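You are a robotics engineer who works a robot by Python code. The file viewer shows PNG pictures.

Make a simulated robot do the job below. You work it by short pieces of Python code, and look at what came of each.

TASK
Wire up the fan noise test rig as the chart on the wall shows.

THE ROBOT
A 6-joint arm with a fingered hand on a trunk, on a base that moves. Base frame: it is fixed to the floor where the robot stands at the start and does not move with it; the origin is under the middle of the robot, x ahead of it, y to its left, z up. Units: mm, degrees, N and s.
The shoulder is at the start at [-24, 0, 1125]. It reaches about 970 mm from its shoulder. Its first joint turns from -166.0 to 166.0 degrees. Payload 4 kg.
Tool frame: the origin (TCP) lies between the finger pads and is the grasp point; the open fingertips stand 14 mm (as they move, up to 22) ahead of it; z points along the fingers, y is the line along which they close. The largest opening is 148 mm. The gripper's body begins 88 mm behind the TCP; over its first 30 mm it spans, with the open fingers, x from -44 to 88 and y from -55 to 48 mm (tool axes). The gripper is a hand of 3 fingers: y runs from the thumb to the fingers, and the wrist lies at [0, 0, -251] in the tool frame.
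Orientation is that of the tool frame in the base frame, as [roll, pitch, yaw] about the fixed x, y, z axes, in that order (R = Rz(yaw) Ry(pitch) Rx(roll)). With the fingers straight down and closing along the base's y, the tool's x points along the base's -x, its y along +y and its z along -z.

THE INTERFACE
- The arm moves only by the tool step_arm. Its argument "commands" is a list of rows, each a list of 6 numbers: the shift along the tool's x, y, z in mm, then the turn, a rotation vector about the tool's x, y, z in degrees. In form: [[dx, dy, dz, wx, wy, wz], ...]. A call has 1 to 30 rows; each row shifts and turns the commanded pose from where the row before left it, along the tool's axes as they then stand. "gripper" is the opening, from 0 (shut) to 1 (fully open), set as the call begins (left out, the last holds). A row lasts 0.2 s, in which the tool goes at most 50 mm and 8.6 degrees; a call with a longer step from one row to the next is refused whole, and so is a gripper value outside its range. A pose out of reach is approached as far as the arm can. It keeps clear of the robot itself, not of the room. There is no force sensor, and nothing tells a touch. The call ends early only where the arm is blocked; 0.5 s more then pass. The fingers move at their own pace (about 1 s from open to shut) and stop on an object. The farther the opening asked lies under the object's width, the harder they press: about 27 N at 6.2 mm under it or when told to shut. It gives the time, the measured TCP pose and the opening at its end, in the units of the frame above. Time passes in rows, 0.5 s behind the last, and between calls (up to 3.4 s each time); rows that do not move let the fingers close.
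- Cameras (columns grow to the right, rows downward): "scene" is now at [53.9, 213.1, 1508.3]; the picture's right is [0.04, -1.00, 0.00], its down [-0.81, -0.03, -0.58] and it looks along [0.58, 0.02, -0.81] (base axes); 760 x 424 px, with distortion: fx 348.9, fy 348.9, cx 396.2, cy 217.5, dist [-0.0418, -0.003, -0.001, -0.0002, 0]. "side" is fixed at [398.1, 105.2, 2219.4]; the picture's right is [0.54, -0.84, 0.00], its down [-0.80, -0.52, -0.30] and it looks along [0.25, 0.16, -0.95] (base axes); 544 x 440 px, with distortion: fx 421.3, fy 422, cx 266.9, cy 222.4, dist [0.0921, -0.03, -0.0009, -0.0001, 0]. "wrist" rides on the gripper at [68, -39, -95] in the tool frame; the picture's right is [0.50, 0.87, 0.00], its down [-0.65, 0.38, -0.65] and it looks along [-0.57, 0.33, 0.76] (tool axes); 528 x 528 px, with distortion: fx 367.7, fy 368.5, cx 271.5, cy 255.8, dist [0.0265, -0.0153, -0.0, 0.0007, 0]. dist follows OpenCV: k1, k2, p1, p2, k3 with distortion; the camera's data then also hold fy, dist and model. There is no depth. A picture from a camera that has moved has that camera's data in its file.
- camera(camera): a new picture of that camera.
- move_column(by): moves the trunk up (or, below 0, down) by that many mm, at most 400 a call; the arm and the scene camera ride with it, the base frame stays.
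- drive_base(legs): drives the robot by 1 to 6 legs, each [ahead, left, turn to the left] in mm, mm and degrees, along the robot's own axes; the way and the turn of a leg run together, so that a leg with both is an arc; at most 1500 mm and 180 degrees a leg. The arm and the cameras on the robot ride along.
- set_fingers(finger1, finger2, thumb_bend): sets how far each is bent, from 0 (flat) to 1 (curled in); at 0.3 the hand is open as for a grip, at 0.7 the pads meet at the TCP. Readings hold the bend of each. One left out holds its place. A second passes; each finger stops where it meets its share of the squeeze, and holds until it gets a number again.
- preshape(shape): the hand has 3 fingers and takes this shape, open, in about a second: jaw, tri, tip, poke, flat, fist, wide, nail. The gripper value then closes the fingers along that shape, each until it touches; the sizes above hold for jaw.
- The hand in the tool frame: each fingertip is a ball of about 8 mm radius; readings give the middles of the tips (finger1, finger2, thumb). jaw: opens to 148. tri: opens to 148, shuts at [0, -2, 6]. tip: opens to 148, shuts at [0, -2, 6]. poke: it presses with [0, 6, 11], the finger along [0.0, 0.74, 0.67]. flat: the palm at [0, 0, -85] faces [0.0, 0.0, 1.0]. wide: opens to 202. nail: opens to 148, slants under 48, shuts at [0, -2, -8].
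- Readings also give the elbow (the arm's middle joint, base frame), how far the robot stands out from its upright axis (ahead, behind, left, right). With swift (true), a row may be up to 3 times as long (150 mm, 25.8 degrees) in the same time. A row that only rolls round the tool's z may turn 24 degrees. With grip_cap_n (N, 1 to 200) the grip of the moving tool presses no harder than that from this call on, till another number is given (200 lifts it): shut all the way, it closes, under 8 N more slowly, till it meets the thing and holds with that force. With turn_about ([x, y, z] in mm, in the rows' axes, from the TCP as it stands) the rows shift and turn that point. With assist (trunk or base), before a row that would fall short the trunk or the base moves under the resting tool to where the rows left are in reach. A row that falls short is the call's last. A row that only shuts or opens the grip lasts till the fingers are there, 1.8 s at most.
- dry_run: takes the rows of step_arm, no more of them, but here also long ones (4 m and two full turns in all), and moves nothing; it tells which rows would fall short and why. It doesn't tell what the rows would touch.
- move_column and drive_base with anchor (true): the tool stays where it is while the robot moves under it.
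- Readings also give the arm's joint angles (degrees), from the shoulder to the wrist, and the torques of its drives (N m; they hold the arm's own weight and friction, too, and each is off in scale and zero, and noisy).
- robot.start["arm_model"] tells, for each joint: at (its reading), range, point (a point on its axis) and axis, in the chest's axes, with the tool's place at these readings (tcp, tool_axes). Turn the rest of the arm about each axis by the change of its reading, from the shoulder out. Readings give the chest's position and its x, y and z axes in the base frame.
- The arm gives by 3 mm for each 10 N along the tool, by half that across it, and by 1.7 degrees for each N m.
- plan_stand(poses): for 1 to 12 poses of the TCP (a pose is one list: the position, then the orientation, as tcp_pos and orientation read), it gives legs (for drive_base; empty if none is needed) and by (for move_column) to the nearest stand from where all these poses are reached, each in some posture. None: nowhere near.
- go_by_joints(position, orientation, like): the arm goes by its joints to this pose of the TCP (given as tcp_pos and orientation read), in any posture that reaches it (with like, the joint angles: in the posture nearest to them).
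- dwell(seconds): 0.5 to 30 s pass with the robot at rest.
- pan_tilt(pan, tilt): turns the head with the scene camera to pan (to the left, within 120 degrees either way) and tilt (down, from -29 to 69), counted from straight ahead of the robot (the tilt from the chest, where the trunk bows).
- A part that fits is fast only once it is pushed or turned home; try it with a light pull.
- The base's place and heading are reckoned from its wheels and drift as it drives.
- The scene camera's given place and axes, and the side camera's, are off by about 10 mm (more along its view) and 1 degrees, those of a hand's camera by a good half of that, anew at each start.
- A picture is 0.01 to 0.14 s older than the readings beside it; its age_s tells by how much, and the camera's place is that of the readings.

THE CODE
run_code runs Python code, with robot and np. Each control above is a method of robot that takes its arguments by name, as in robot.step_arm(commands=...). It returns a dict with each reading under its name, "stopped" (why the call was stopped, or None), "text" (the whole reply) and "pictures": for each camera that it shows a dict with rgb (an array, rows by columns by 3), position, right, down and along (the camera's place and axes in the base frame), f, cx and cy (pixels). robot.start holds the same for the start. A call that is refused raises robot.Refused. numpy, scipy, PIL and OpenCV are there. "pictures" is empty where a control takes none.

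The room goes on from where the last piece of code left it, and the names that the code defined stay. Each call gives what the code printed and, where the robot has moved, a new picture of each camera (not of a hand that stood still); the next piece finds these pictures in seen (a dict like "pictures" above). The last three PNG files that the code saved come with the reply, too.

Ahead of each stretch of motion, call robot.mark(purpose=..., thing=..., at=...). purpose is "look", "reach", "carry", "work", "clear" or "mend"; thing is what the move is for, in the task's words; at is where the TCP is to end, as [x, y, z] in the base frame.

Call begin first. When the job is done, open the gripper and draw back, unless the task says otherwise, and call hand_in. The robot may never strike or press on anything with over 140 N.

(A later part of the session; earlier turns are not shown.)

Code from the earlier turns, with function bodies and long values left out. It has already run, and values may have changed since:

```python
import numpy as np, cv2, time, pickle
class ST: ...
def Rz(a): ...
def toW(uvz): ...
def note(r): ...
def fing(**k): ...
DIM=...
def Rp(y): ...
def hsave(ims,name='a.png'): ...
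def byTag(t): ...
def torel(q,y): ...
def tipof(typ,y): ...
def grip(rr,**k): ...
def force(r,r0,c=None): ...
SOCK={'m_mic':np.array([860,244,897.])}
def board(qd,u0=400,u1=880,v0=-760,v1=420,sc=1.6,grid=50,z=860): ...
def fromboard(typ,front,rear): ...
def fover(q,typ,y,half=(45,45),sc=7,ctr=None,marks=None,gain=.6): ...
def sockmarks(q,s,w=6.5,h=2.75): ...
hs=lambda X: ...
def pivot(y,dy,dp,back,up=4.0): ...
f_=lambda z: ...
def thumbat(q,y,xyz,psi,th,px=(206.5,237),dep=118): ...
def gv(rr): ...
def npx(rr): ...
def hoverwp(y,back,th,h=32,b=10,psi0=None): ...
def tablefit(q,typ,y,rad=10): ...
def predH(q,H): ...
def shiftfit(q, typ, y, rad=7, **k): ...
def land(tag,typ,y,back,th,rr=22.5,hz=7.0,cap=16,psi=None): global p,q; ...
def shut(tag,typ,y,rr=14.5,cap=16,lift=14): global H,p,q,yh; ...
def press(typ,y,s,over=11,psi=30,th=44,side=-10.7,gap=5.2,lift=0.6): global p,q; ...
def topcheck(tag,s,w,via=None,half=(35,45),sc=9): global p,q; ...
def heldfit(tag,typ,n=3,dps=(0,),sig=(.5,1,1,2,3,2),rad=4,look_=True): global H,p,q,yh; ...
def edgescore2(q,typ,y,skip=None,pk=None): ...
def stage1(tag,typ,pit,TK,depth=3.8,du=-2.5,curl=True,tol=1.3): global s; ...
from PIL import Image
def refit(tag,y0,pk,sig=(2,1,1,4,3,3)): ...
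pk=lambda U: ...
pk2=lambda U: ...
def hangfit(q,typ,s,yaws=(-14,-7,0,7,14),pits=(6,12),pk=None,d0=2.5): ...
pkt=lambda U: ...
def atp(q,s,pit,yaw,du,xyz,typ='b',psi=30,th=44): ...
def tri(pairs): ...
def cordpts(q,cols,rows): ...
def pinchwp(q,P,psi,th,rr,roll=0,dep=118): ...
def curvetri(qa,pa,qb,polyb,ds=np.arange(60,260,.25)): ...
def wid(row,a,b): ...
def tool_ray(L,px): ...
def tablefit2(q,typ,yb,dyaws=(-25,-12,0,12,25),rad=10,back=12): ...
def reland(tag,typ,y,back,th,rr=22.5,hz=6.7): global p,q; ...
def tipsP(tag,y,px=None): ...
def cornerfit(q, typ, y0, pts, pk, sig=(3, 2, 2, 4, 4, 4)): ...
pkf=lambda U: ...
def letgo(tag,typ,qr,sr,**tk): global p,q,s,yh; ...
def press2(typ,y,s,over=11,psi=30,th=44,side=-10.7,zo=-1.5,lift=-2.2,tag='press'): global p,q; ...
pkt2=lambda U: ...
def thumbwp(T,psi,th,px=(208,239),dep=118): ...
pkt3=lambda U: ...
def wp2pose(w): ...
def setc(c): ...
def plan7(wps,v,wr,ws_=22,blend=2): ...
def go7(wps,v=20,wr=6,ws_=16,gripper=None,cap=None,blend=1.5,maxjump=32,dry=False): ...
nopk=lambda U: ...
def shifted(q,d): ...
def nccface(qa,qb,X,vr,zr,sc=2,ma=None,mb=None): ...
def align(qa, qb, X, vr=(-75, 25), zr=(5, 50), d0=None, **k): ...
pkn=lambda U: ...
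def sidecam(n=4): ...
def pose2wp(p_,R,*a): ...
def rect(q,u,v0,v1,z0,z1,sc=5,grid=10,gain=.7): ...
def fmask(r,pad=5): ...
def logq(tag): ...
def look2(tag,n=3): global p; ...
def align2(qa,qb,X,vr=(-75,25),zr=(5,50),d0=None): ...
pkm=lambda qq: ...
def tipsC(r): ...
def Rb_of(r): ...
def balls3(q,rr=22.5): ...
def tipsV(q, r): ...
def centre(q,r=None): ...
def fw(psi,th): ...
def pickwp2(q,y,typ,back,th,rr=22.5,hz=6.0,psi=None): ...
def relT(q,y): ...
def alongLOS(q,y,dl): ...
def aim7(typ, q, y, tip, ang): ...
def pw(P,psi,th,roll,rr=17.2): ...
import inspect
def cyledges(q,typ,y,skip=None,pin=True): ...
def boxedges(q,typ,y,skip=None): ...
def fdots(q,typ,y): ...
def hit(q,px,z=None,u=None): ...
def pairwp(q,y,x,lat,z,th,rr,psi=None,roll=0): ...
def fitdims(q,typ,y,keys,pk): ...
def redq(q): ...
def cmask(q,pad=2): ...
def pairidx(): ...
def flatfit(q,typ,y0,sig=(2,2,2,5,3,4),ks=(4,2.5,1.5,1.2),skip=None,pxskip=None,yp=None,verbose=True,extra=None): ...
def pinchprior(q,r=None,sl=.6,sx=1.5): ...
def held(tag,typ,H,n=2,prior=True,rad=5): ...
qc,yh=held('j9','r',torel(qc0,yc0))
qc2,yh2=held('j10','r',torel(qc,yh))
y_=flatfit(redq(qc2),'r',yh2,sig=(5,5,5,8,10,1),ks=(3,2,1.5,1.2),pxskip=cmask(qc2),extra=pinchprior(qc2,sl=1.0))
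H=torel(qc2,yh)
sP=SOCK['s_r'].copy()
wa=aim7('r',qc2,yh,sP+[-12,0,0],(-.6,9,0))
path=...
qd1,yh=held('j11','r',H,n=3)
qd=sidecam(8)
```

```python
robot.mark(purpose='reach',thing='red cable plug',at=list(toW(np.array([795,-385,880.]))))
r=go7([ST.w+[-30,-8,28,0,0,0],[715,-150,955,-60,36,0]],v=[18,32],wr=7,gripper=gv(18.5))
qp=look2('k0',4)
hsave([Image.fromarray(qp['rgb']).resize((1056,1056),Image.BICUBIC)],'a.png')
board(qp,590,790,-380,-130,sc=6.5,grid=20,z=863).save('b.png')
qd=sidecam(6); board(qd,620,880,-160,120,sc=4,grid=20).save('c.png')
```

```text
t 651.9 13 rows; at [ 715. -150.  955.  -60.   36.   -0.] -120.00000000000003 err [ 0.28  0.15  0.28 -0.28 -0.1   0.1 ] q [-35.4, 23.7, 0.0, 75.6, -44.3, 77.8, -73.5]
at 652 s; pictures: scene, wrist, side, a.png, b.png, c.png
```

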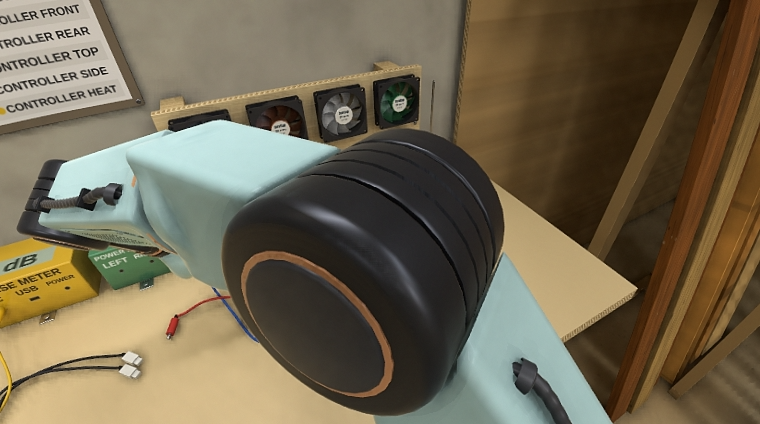

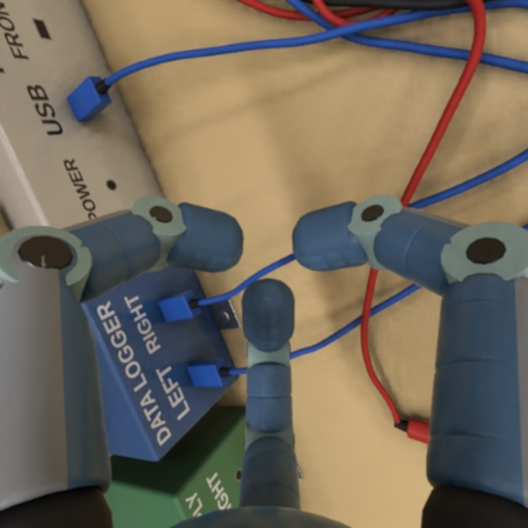

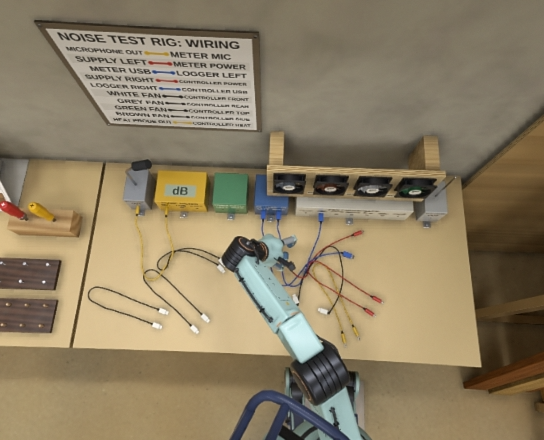

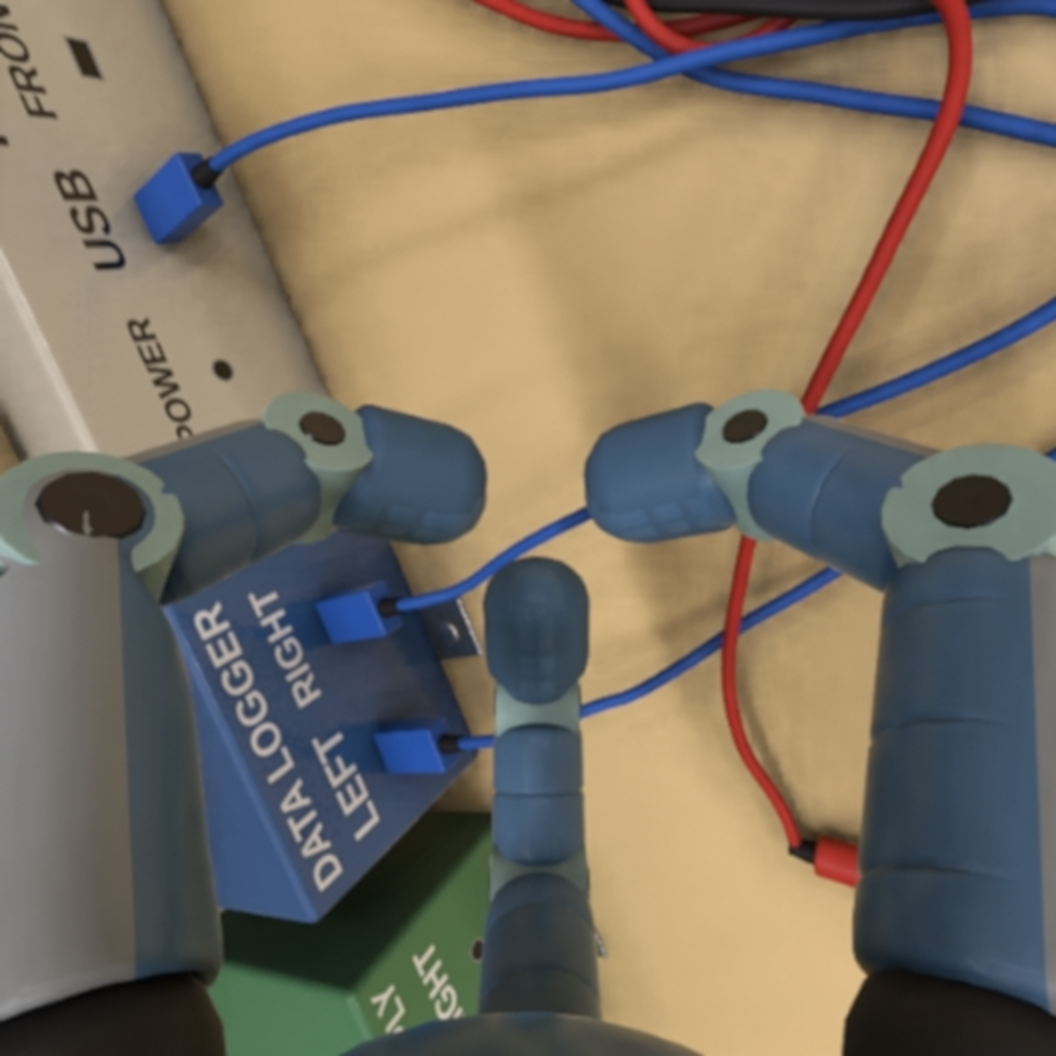

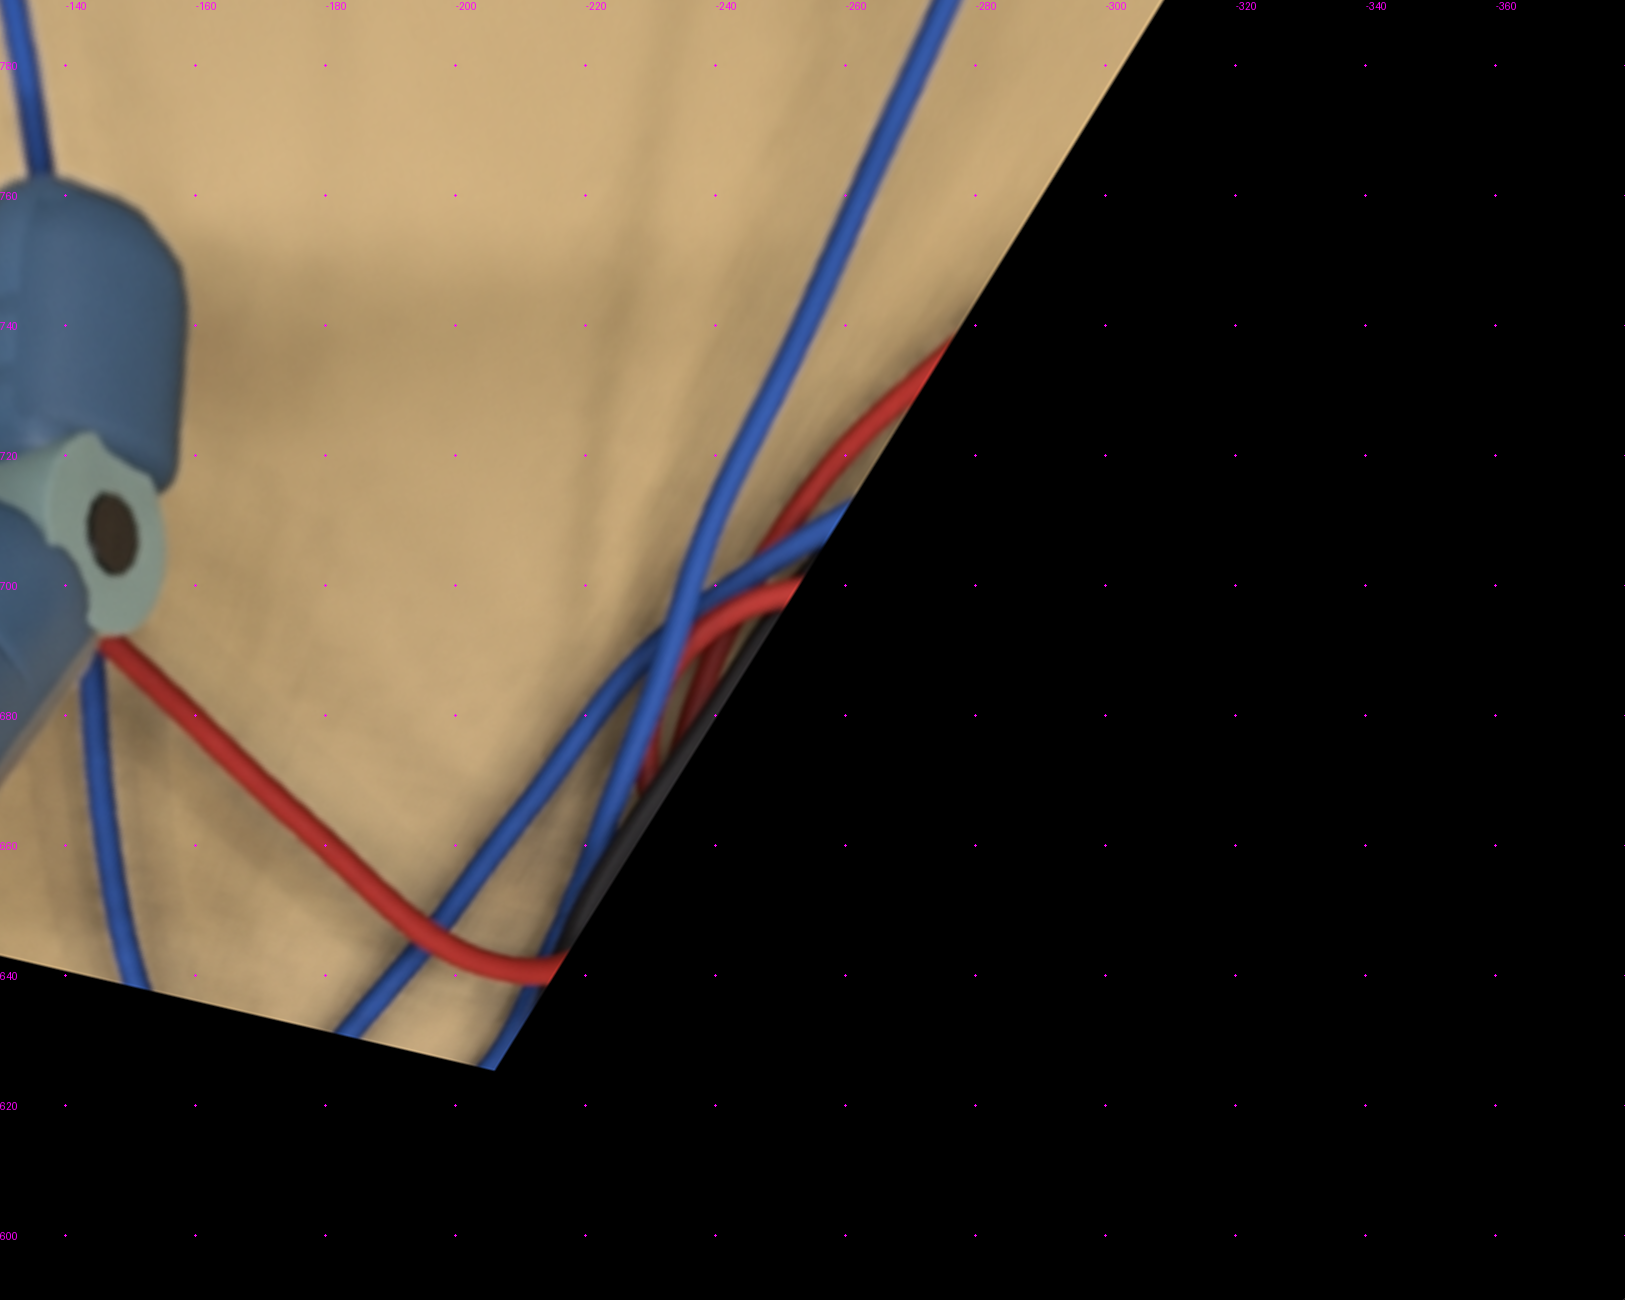

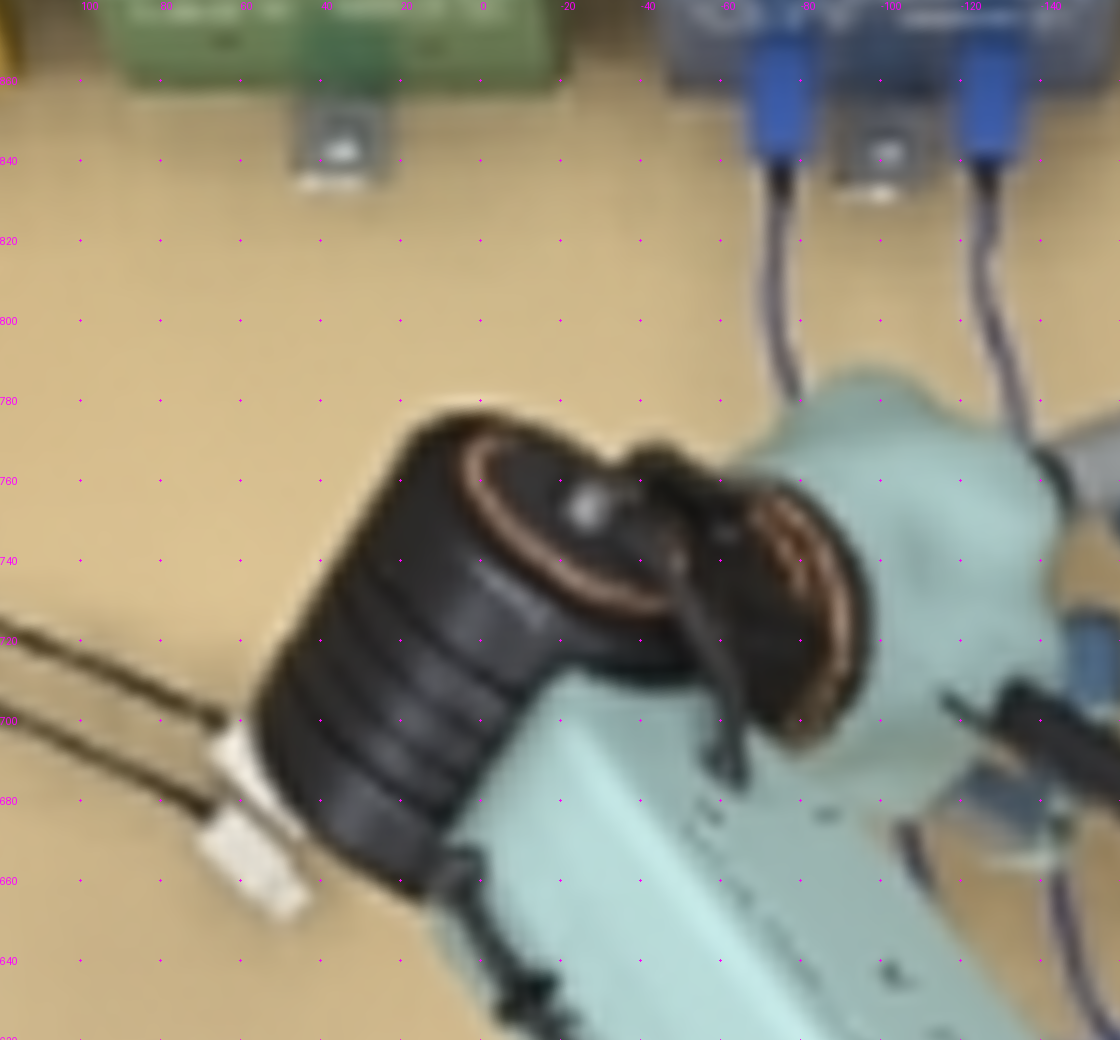

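```python
y0=fromboard('r',(803,-404),(793,-378)); y0[:3]+=[-1,-1,-1.5]; print(y0)
OFF=np.array([-1.0,-2.0,-4.6])
def hoverwp(y,x,z,th,rr,off=None,psi=None):
    psi=y[3] if psi is None else psi
    P=y[:3]+Rz(y[3])@[x,0,0]+[0,0,z]; return np.r_[P+rr/2*fw(psi,th)-(OFF if off is None else off),psi,th,0]
wh=hoverwp(y0,-25,14,37,18.5); print(wh)
robot.mark(purpose='reach',thing='red cable plug',at=list(toW(wh[:3])))
r=go7([[765,-320,945,-66,37,0],wh+[-4,10,18,0,0,0],wh],v=[34,22,9],wr=7)
def ontable(tag,typ,y0,rad=14,dy=(0,),n=3):
    q=look2(tag,n); qq=redq(q) if typ=='r' else q; pk=cmask(q) if typ!='b' else pkm(q); best=None
    for d in dy:
        y=shiftfit(qq,typ,pivot(y0,d,0,12),rad=rad,sig=(3,3,3,6,.5,1),pxskip=pk,verbose=False); sc=edgescore2(qq,typ,y,None,pk)
        if best is None or sc>best[0]: best=(sc,y)
    y=flatfit(qq,typ,best[1],sig=(3,3,3,6,.5,1),ks=(1.5,1.2),pxskip=pk); relT(q,y); return q,y
def show(q,typ,y,marks=None,name='a.png',ctr=None): hsave([Image.fromarray(q['rgb']).resize((792,792),Image.BICUBIC),fover(q,typ,y,half=(56,56),sc=7,marks=marks,ctr=ctr)],name)
qa,ya=ontable('k1','r',y0,dy=(-6,0,6)); r0=ST.r; show(qa,'r',ya)
```

```text
[ 802.13 -405.35  861.95  -68.96    0.      0.  ]
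[ 796.81 -386.91  886.12  -68.96   37.      0.  ]
t 654.7 12 rows; at [ 796.81 -386.91  886.12  -68.96   37.      0.  ] -120.00000000000003 err [-1.15 -0.23  0.16  0.18  0.1   0.  ] q [-9.0, 28.7, 0.0, 75.6, -44.3, 61.4, -82.5]
flat [ 802.   -408.61  862.08  -65.02   -0.04   -0.  ] +- [0.72 0.16 1.02 0.44 0.49 1.  ] n 42 med 0.16
tips in plug frame [[-27.0, -12.4, 12.6], [-23.7, 19.8, 12.6], [-3.9, 1.8, 29.6]]
at 655 s; pictures: scene, wrist, side, a.png
```

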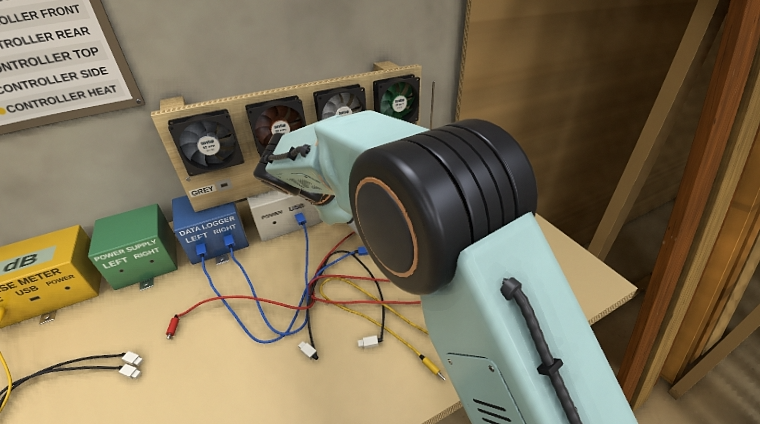

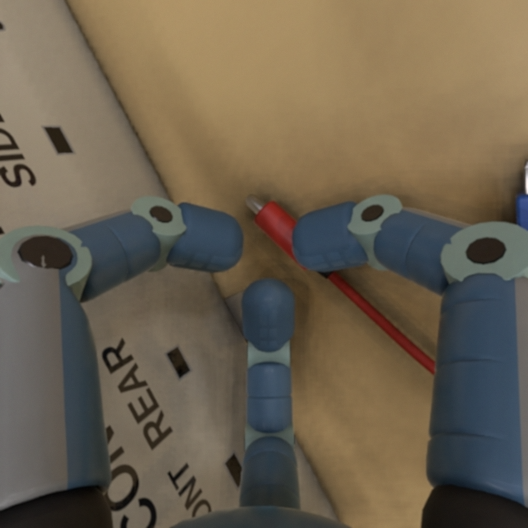

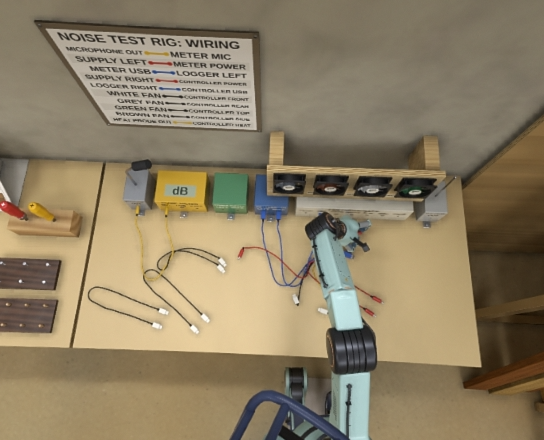

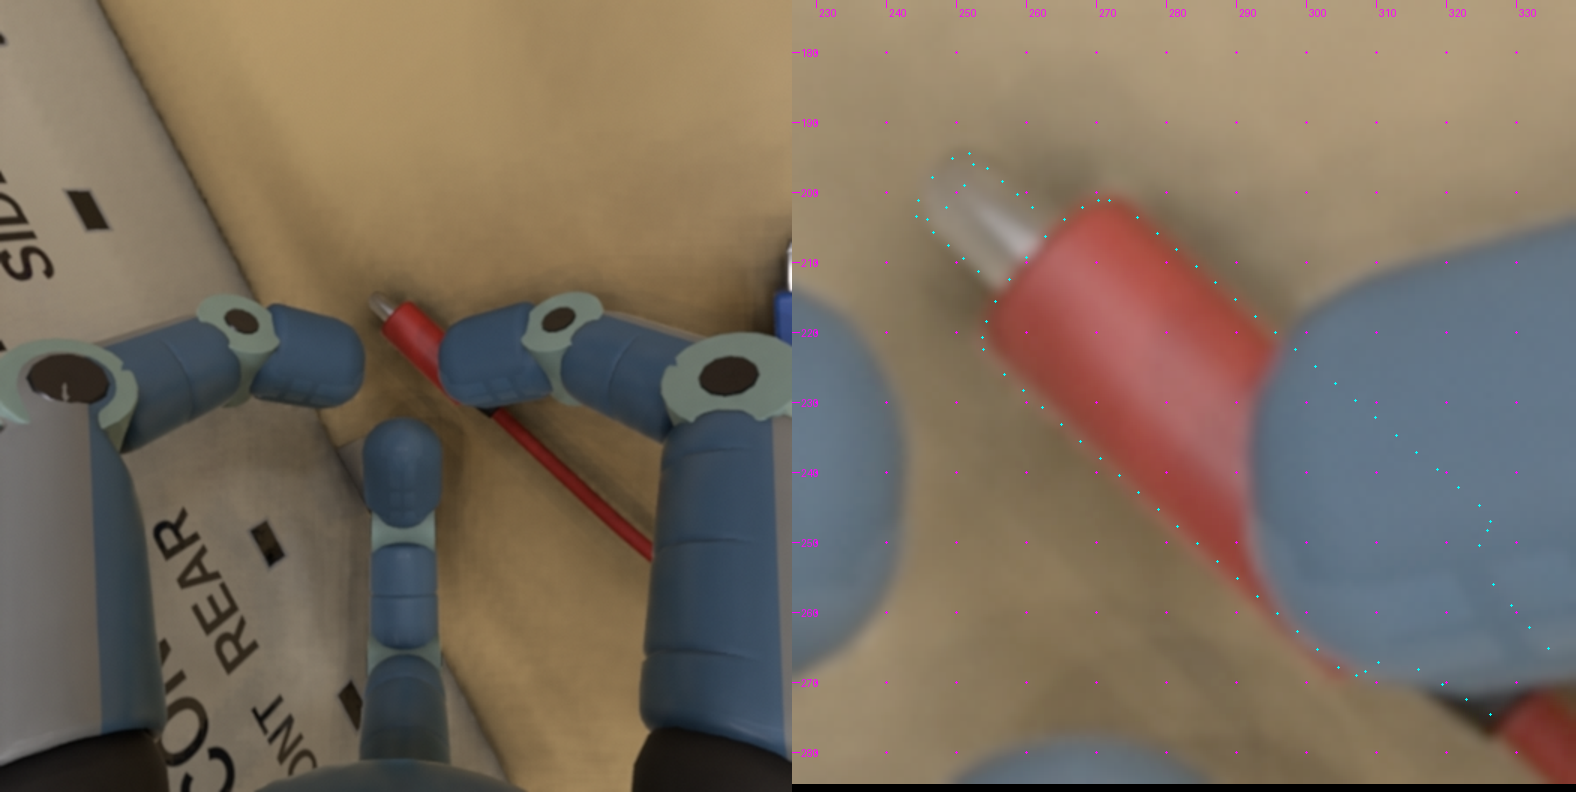

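```python
def land(q,y,x,z,th,rr,lat=0,fmin=2.8,psi=None,pre=None):
    rA=ST.r; w5=pairwp(q,y,x,lat,z,th,rr,psi=psi)
    robot.mark(purpose='reach',thing=ST.thing,at=list(toW(w5[:3])))
    r=go7((pre or [])+[w5+[0,0,8,0,0,0],w5],v=[8]*len(pre or [])+[6,3.5],blend=.8); F=force(r,rA)[0]; print(F)
    for k in range(3):
        if F[2]<-fmin: break
        r=go7([ST.w+[0,0,-1.8,0,0,0]],v=4); F=force(r,rA)[0]; print(F)
    return rA
ST.thing='red cable plug'
rA=land(qa,ya,-26,-1.3,37,18.5)
qb,yb=ontable('k2','r',ya,rad=4); show(qb,'r',yb)
```

```text
t 656.2 5 rows; at [ 793.67 -387.65  872.33  -65.02   37.      0.  ] -120.00000000000003 err [-0.11  0.67  2.34 -0.26  0.2   0.1 ] q [-8.6, 27.7, 0.0, 79.6, -45.7, 56.9, -83.2]
[-0.63  0.42 -4.97]
flat [ 802.85 -408.98  864.21  -66.98   -0.02    0.  ] +- [0.37 0.09 0.5  0.44 0.49 1.  ] n 47 med 0.11
tips in plug frame [[-24.6, -16.3, 1.9], [-25.3, 15.4, 1.9], [-2.9, 0.7, 16.7]]
at 656 s; pictures: scene, wrist, side, a.png
```

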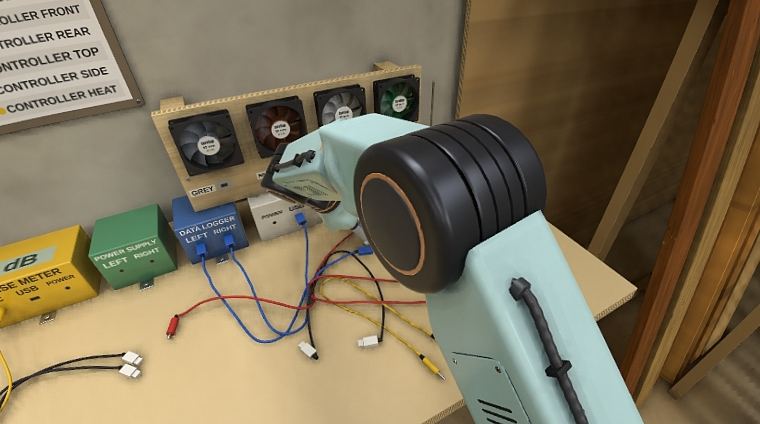

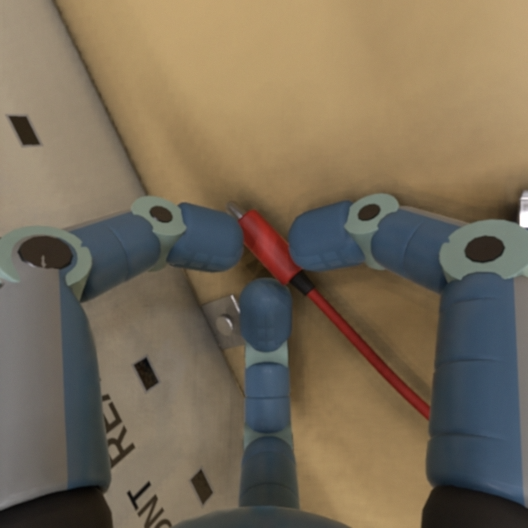

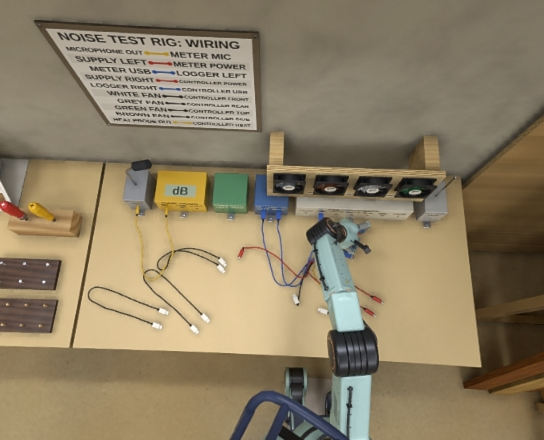

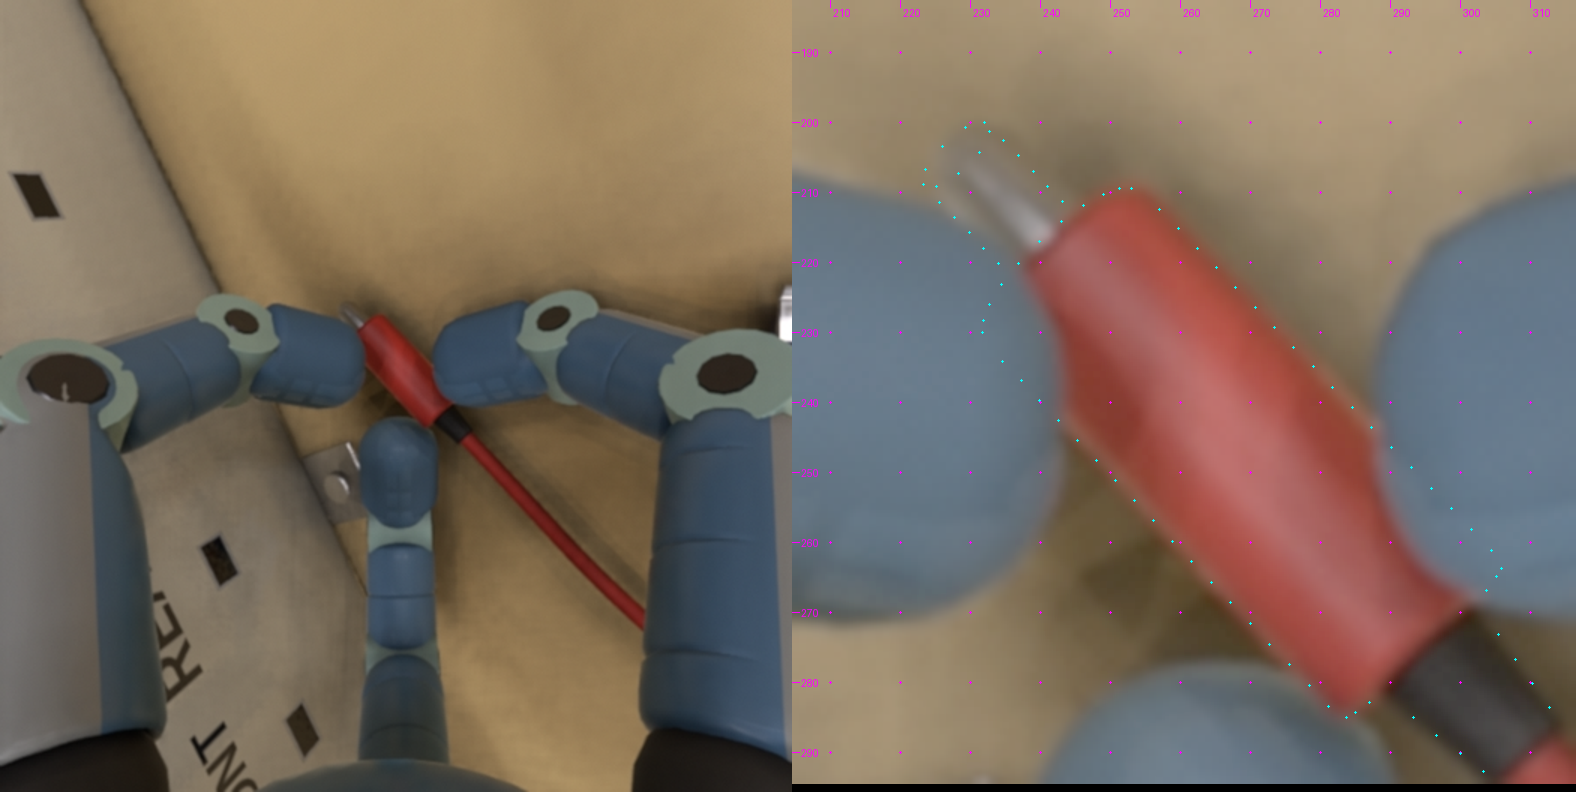

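```python
Hb=torel(qb,yb)
r=grip(14.8,grip_cap_n=12); print(r['width'],force(r,rA)[0],np.array(r['fingertips']).ravel())
r=grip(11.4); print(r['width'],force(r,rA)[0],np.array(r['fingertips']).ravel())
qc0,yc0=held('k3','r',Hb); print(ST.r['width'],np.array(ST.r['fingertips']).ravel())
show(qc0,'r',yc0,ctr=(268,245))
```

```text
t 657.1 [-8.59  9.92 -8.4  12.8  -2.43 -9.2  -6.05 -9.67 -9.9 ]
13.3 [-1.28  1.55 -3.  ] [ 12.4   4.3  -8.4 -12.3   4.3  -9.2   0.4 -11.4  -9.9]
t 658.2 [ -8.7    9.53  -9.3   12.09  -1.67  -8.3   -3.96  -7.06 -11.6 ]
10.3 [ 0.65 -1.39 -3.55] [ 12.3   3.9  -9.3 -11.3   4.6  -8.3  -0.1  -8.1 -11.6]
flat [ 799.62 -408.38  865.25  -70.19    5.75   -0.25] +- [0.82 0.23 1.15 2.09 2.86 3.  ] n 23 med 0.19
tips in plug frame [[-20.3, -11.9, 1.5], [-22.4, 11.7, 0.5], [-12.4, 1.2, 9.8]]
10.3 [ 12.3   3.9  -9.3 -11.3   4.6  -8.3  -0.1  -8.1 -11.6]
at 658 s; pictures: scene, wrist, side, a.png
```

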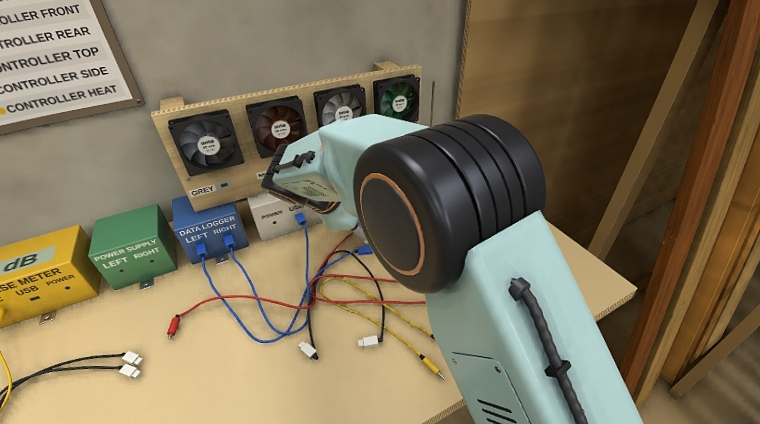

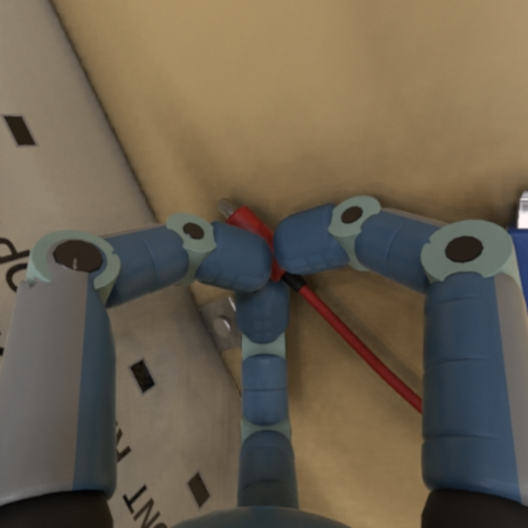

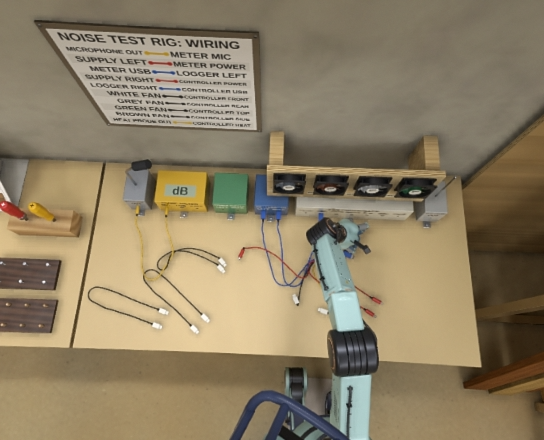

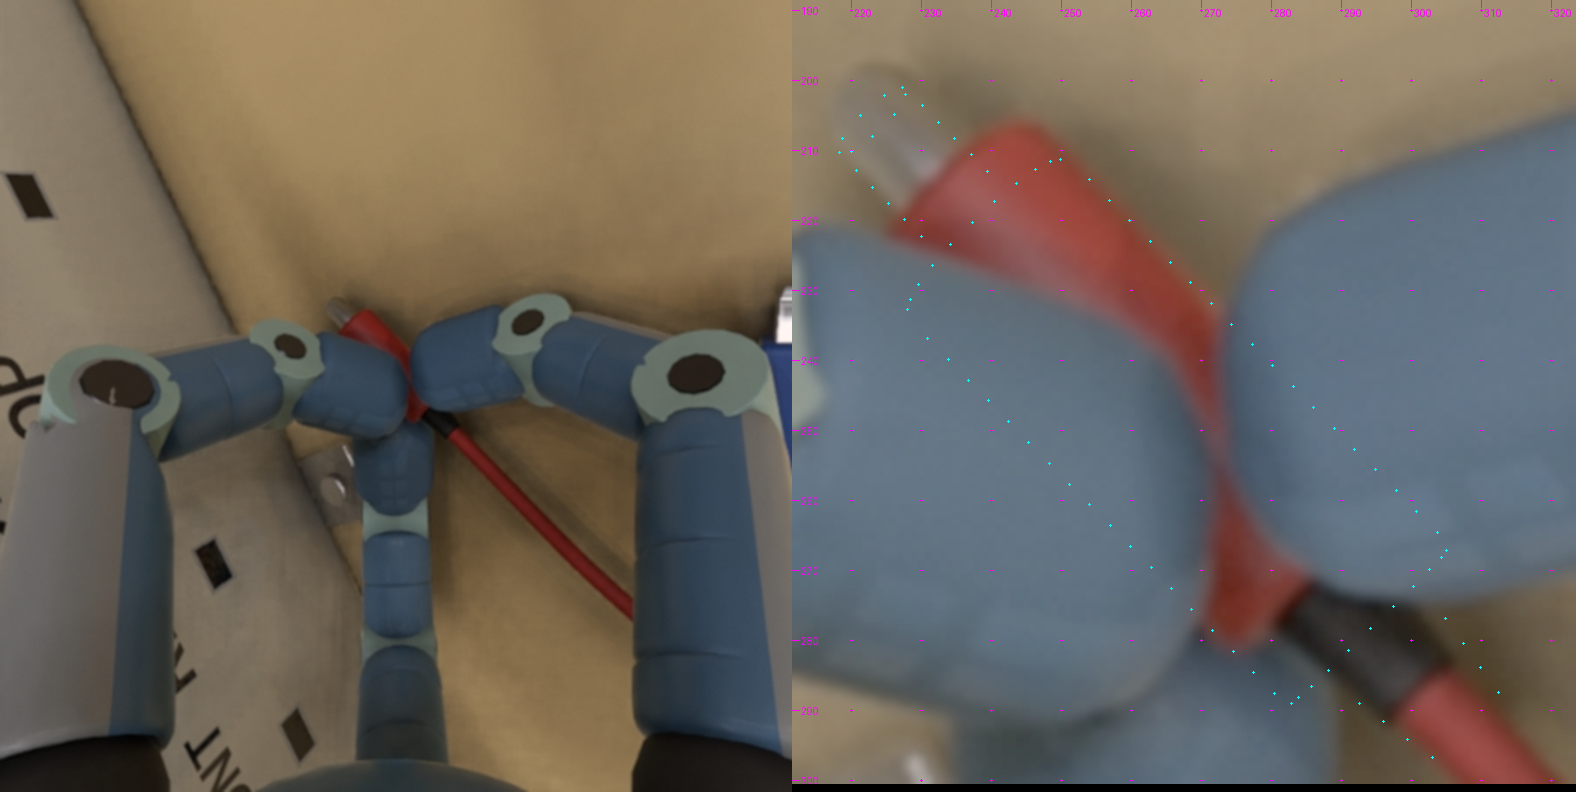

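```python
b=ST.r['bend']; print(b)
r=robot.set_fingers(thumb_bend=b[2]-.05); note(r); print(r['bend'],np.array(r['fingertips']).ravel(),force(r,rA)[0])
qc0,yc0=held('k4','r',Hb,rad=9)
show(qc0,'r',yc0,ctr=(268,245))
```

```text
[0.73, 0.73, 0.9]
[0.74, 0.74, 0.81] [ 10.1   2.8  -9.6  -9.6   4.  -10.2  -0.7  -2.9  -9.4] [ -1.13   1.85 -14.76]
flat [ 802.28 -411.4   865.61  -66.47    2.52   -0.06] +- [0.89 0.23 1.2  1.85 2.66 3.  ] n 27 med 0.14
tips in plug frame [[-23.1, -9.1, 7.4], [-24.9, 10.5, 7.2], [-18.6, 1.8, 10.5]]
at 659 s; pictures: scene, wrist, side, a.png
```

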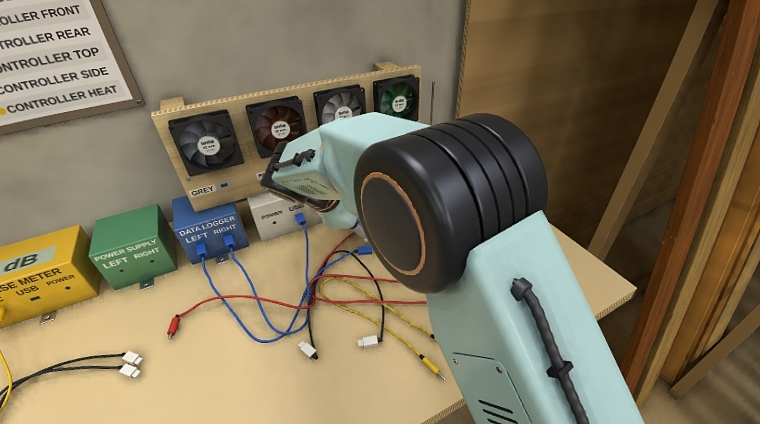

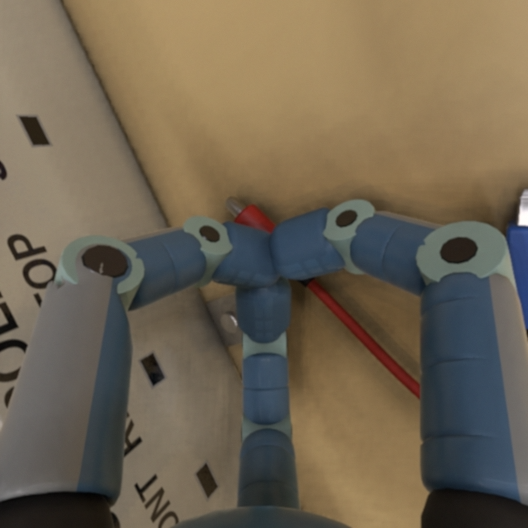

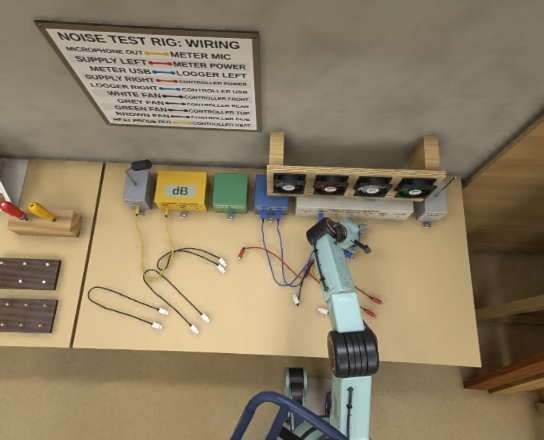

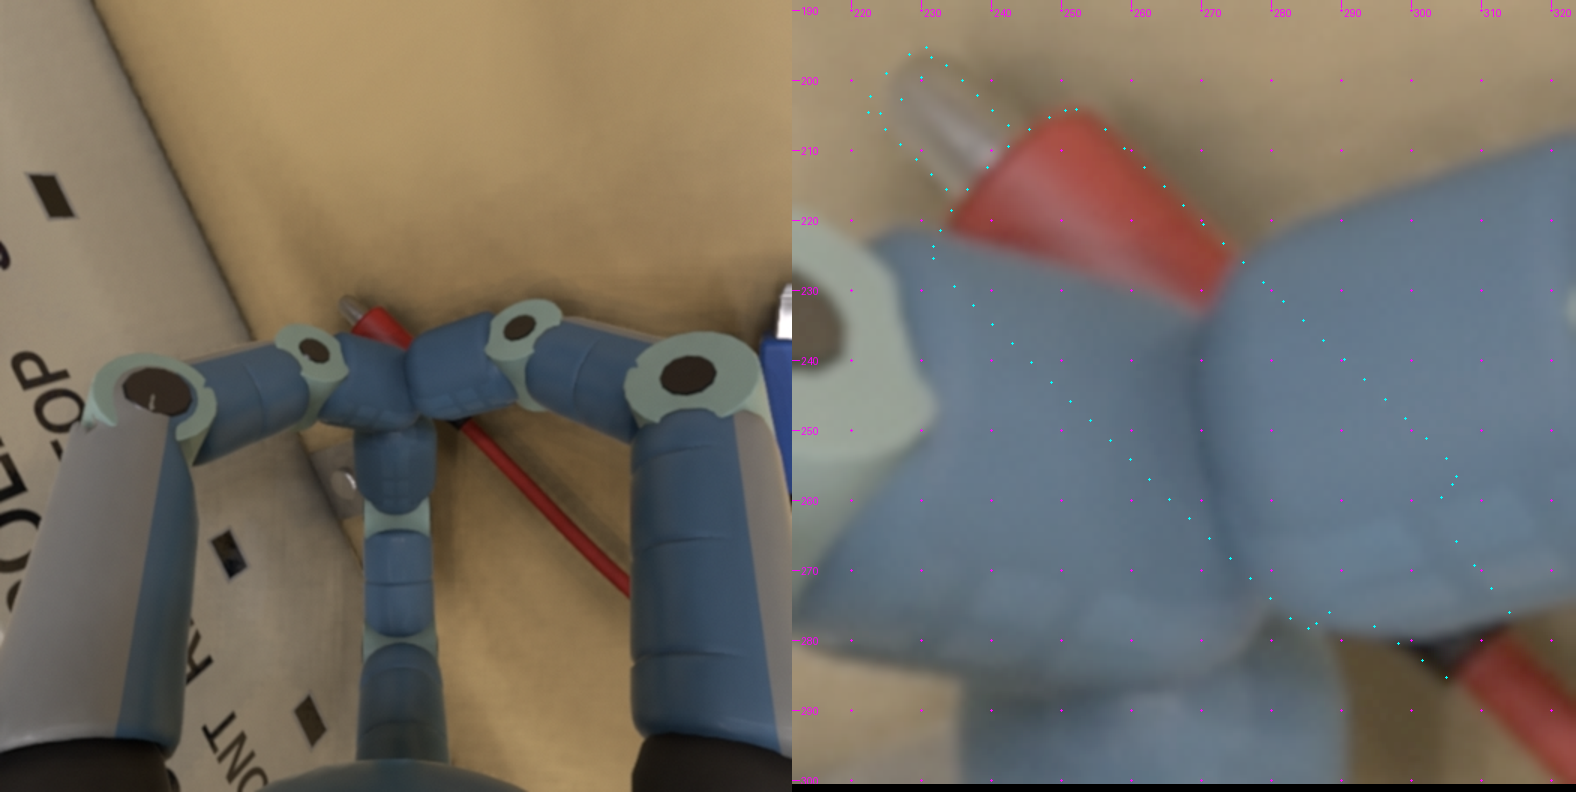

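```python
robot.mark(purpose='mend',thing='red cable plug',at=list(toW(ST.w[:3])))
P=ST.w[:3]-18.5/2*fw(ST.w[3],ST.w[4])
wn=pw(P+[0,0,-.8],-66.5,33,0,rr=16.5)
r=grip(16.5,grip_cap_n=24); print(r['width'],force(r,rA)[0],np.array(r['fingertips']).ravel())
r=go7([wn],v=3,wr=2.5); print(r['width'],force(r,rA)[0],np.array(r['fingertips']).ravel())
qb,yb=ontable('k5','r',yb,rad=6); show(qb,'r',yb); print(ST.r['bend'])
```

```text
t 660.3 [ -8.59  12.93  -8.1   15.02  -0.59  -8.6   -8.03 -14.3   -7.7 ]
16.8 [-1.18  2.   -6.41] [ 13.9   6.9  -8.1 -13.3   7.   -8.6  -0.2 -16.4  -7.7]
t 661.4 3 rows; at [ 793.31 -387.29  870.46  -66.5    33.      0.  ] -120.00000000000003 err [-0.62 -1.04  3.96 -0.08 -0.1   0.3 ] q [-7.3, 28.1, 0.0, 77.0, -39.5, 57.9, -87.6]
17.6 [-1.56  1.79 -7.14] [ 15.6   9.2  -8.3 -14.    9.6  -8.3  -0.2 -16.4  -7.7]
flat [ 802.55 -411.19  864.62  -65.28    0.01    0.  ] +- [0.42 0.1  0.59 0.44 0.49 1.  ] n 42 med 0.21
tips in plug frame [[-29.5, -14.9, -0.1], [-29.2, 14.7, -0.1], [-7.4, 0.3, 13.4]]
[0.7, 0.7, 0.59]
at 661 s; pictures: scene, wrist, side, a.png
```

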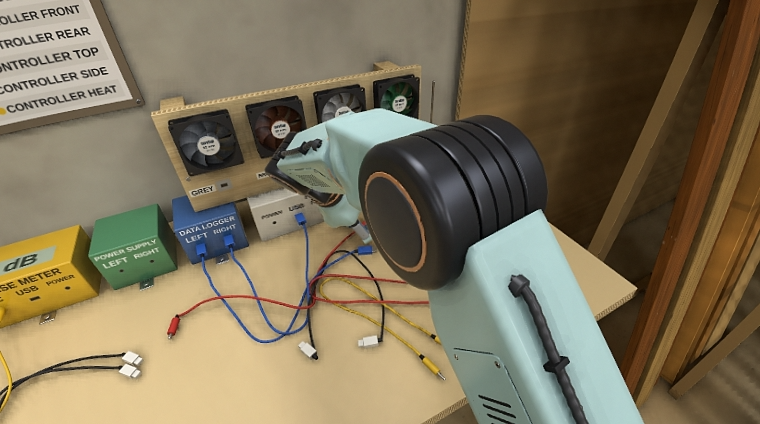

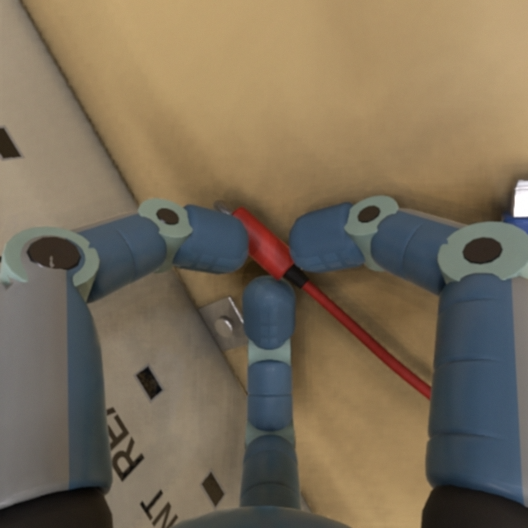

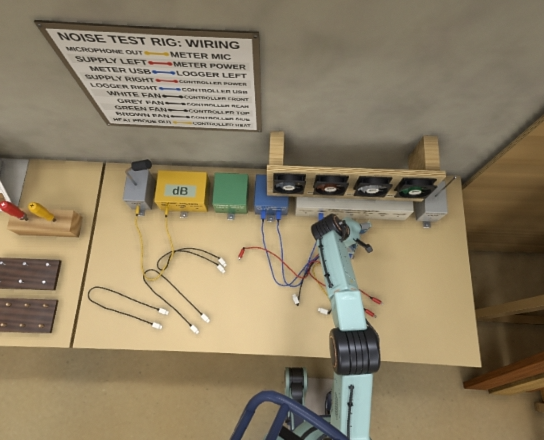

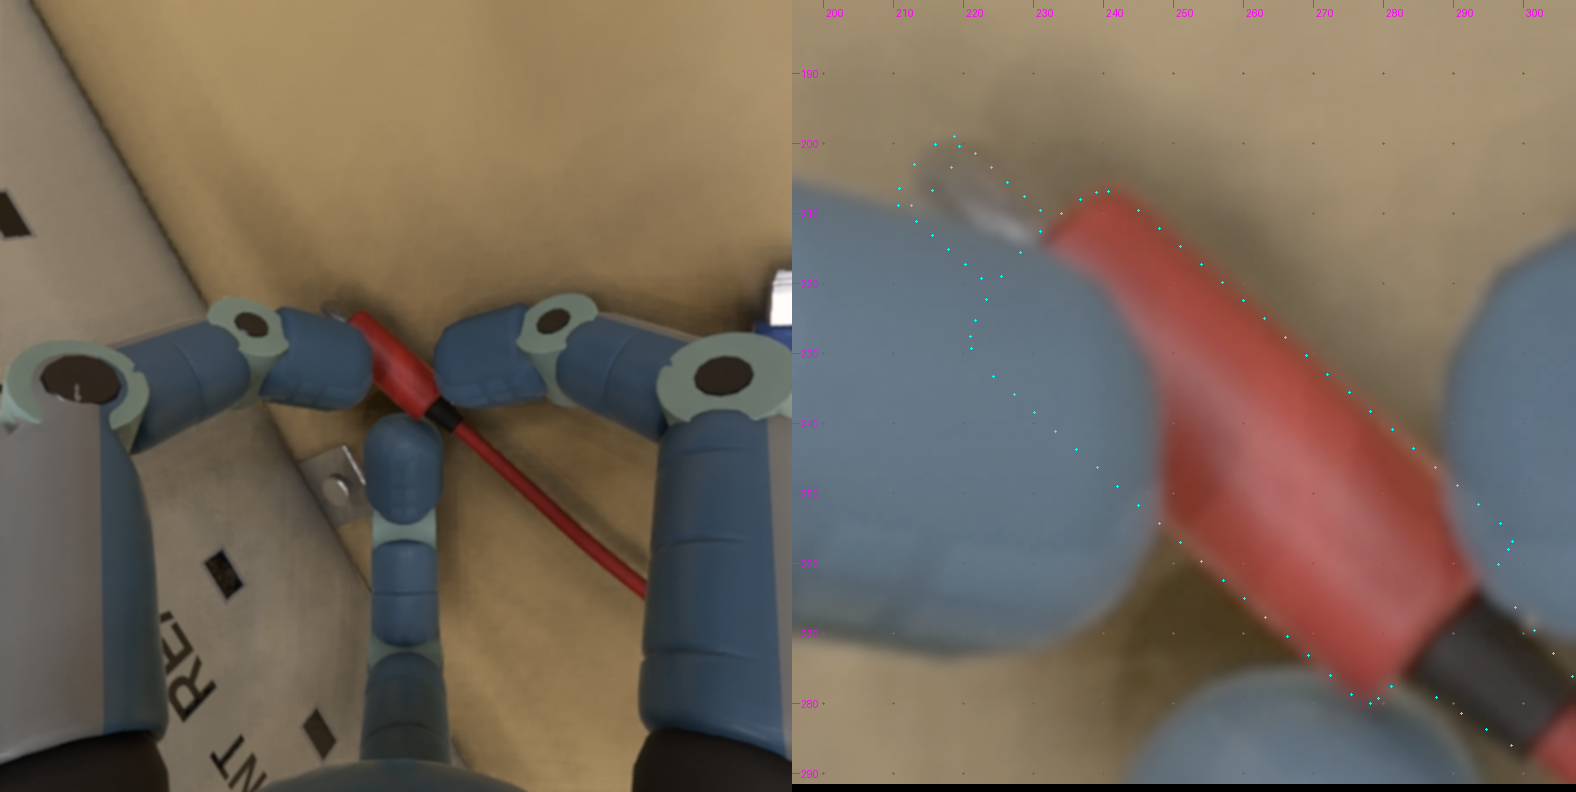

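```python
d=Rz(-65.3)@[4.6,0,0]; w=ST.w.copy(); w[3]=-65.5
r=go7([w+np.r_[d*.5+[0,0,3],0,0,0],w+np.r_[d+[0,0,2],0,0,0],w+np.r_[d+[0,0,.6],0,0,0]],v=3.5,blend=.5); print(force(r,rA)[0],np.array(r['fingertips']).ravel())
qb,yb=ontable('k6','r',yb,rad=4); Hb=torel(qb,yb)
r=robot.set_fingers(finger1=.80,finger2=.80); note(r); print(r['bend'],np.array(r['fingertips']).ravel(),force(r,rA)[0])
qc0,yc0=held('k7','r',Hb,rad=7)
hsave([fover(qb,'r',yb,half=(55,55),sc=7,ctr=(268,245)),fover(qc0,'r',yc0,half=(55,55),sc=7,ctr=(268,245))],'a.png')
```

```text
t 662.7 4 rows; at [ 795.23 -391.47  871.06  -65.5    33.      0.  ] -120.00000000000003 err [-1.74  0.82  3.38  0.12 -0.3   0.2 ] q [-6.8, 27.8, 0.0, 77.4, -39.3, 56.9, -88.9]
[ 0.85 -2.09 -7.12] [ 13.3   7.9  -7.4 -14.3   8.2  -7.7  -0.2 -16.4  -7.7]
flat [ 802.88 -410.64  865.81  -65.53    0.07    0.  ] +- [0.68 0.12 0.91 0.44 0.5  1.  ] n 36 med 0.08
tips in plug frame [[-24.2, -12.5, -1.6], [-24.7, 15.1, -1.4], [-3.9, 1.1, 11.8]]
[0.72, 0.72, 0.59] [ 11.3   4.5  -5.3 -11.4   4.7  -5.1   0.3 -16.4  -8.4] [ 1.69 -0.44 -7.14]
flat [ 804.45 -414.08  864.13  -66.79    2.34   -0.15] +- [0.81 0.2  1.2  1.79 2.74 3.  ] n 25 med 0.08
tips in plug frame [[-23.3, -10.9, -0.2], [-23.9, 11.7, -0.4], [-7.2, 0.3, 13.1]]
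at 664 s; pictures: scene, wrist, side, a.png
```

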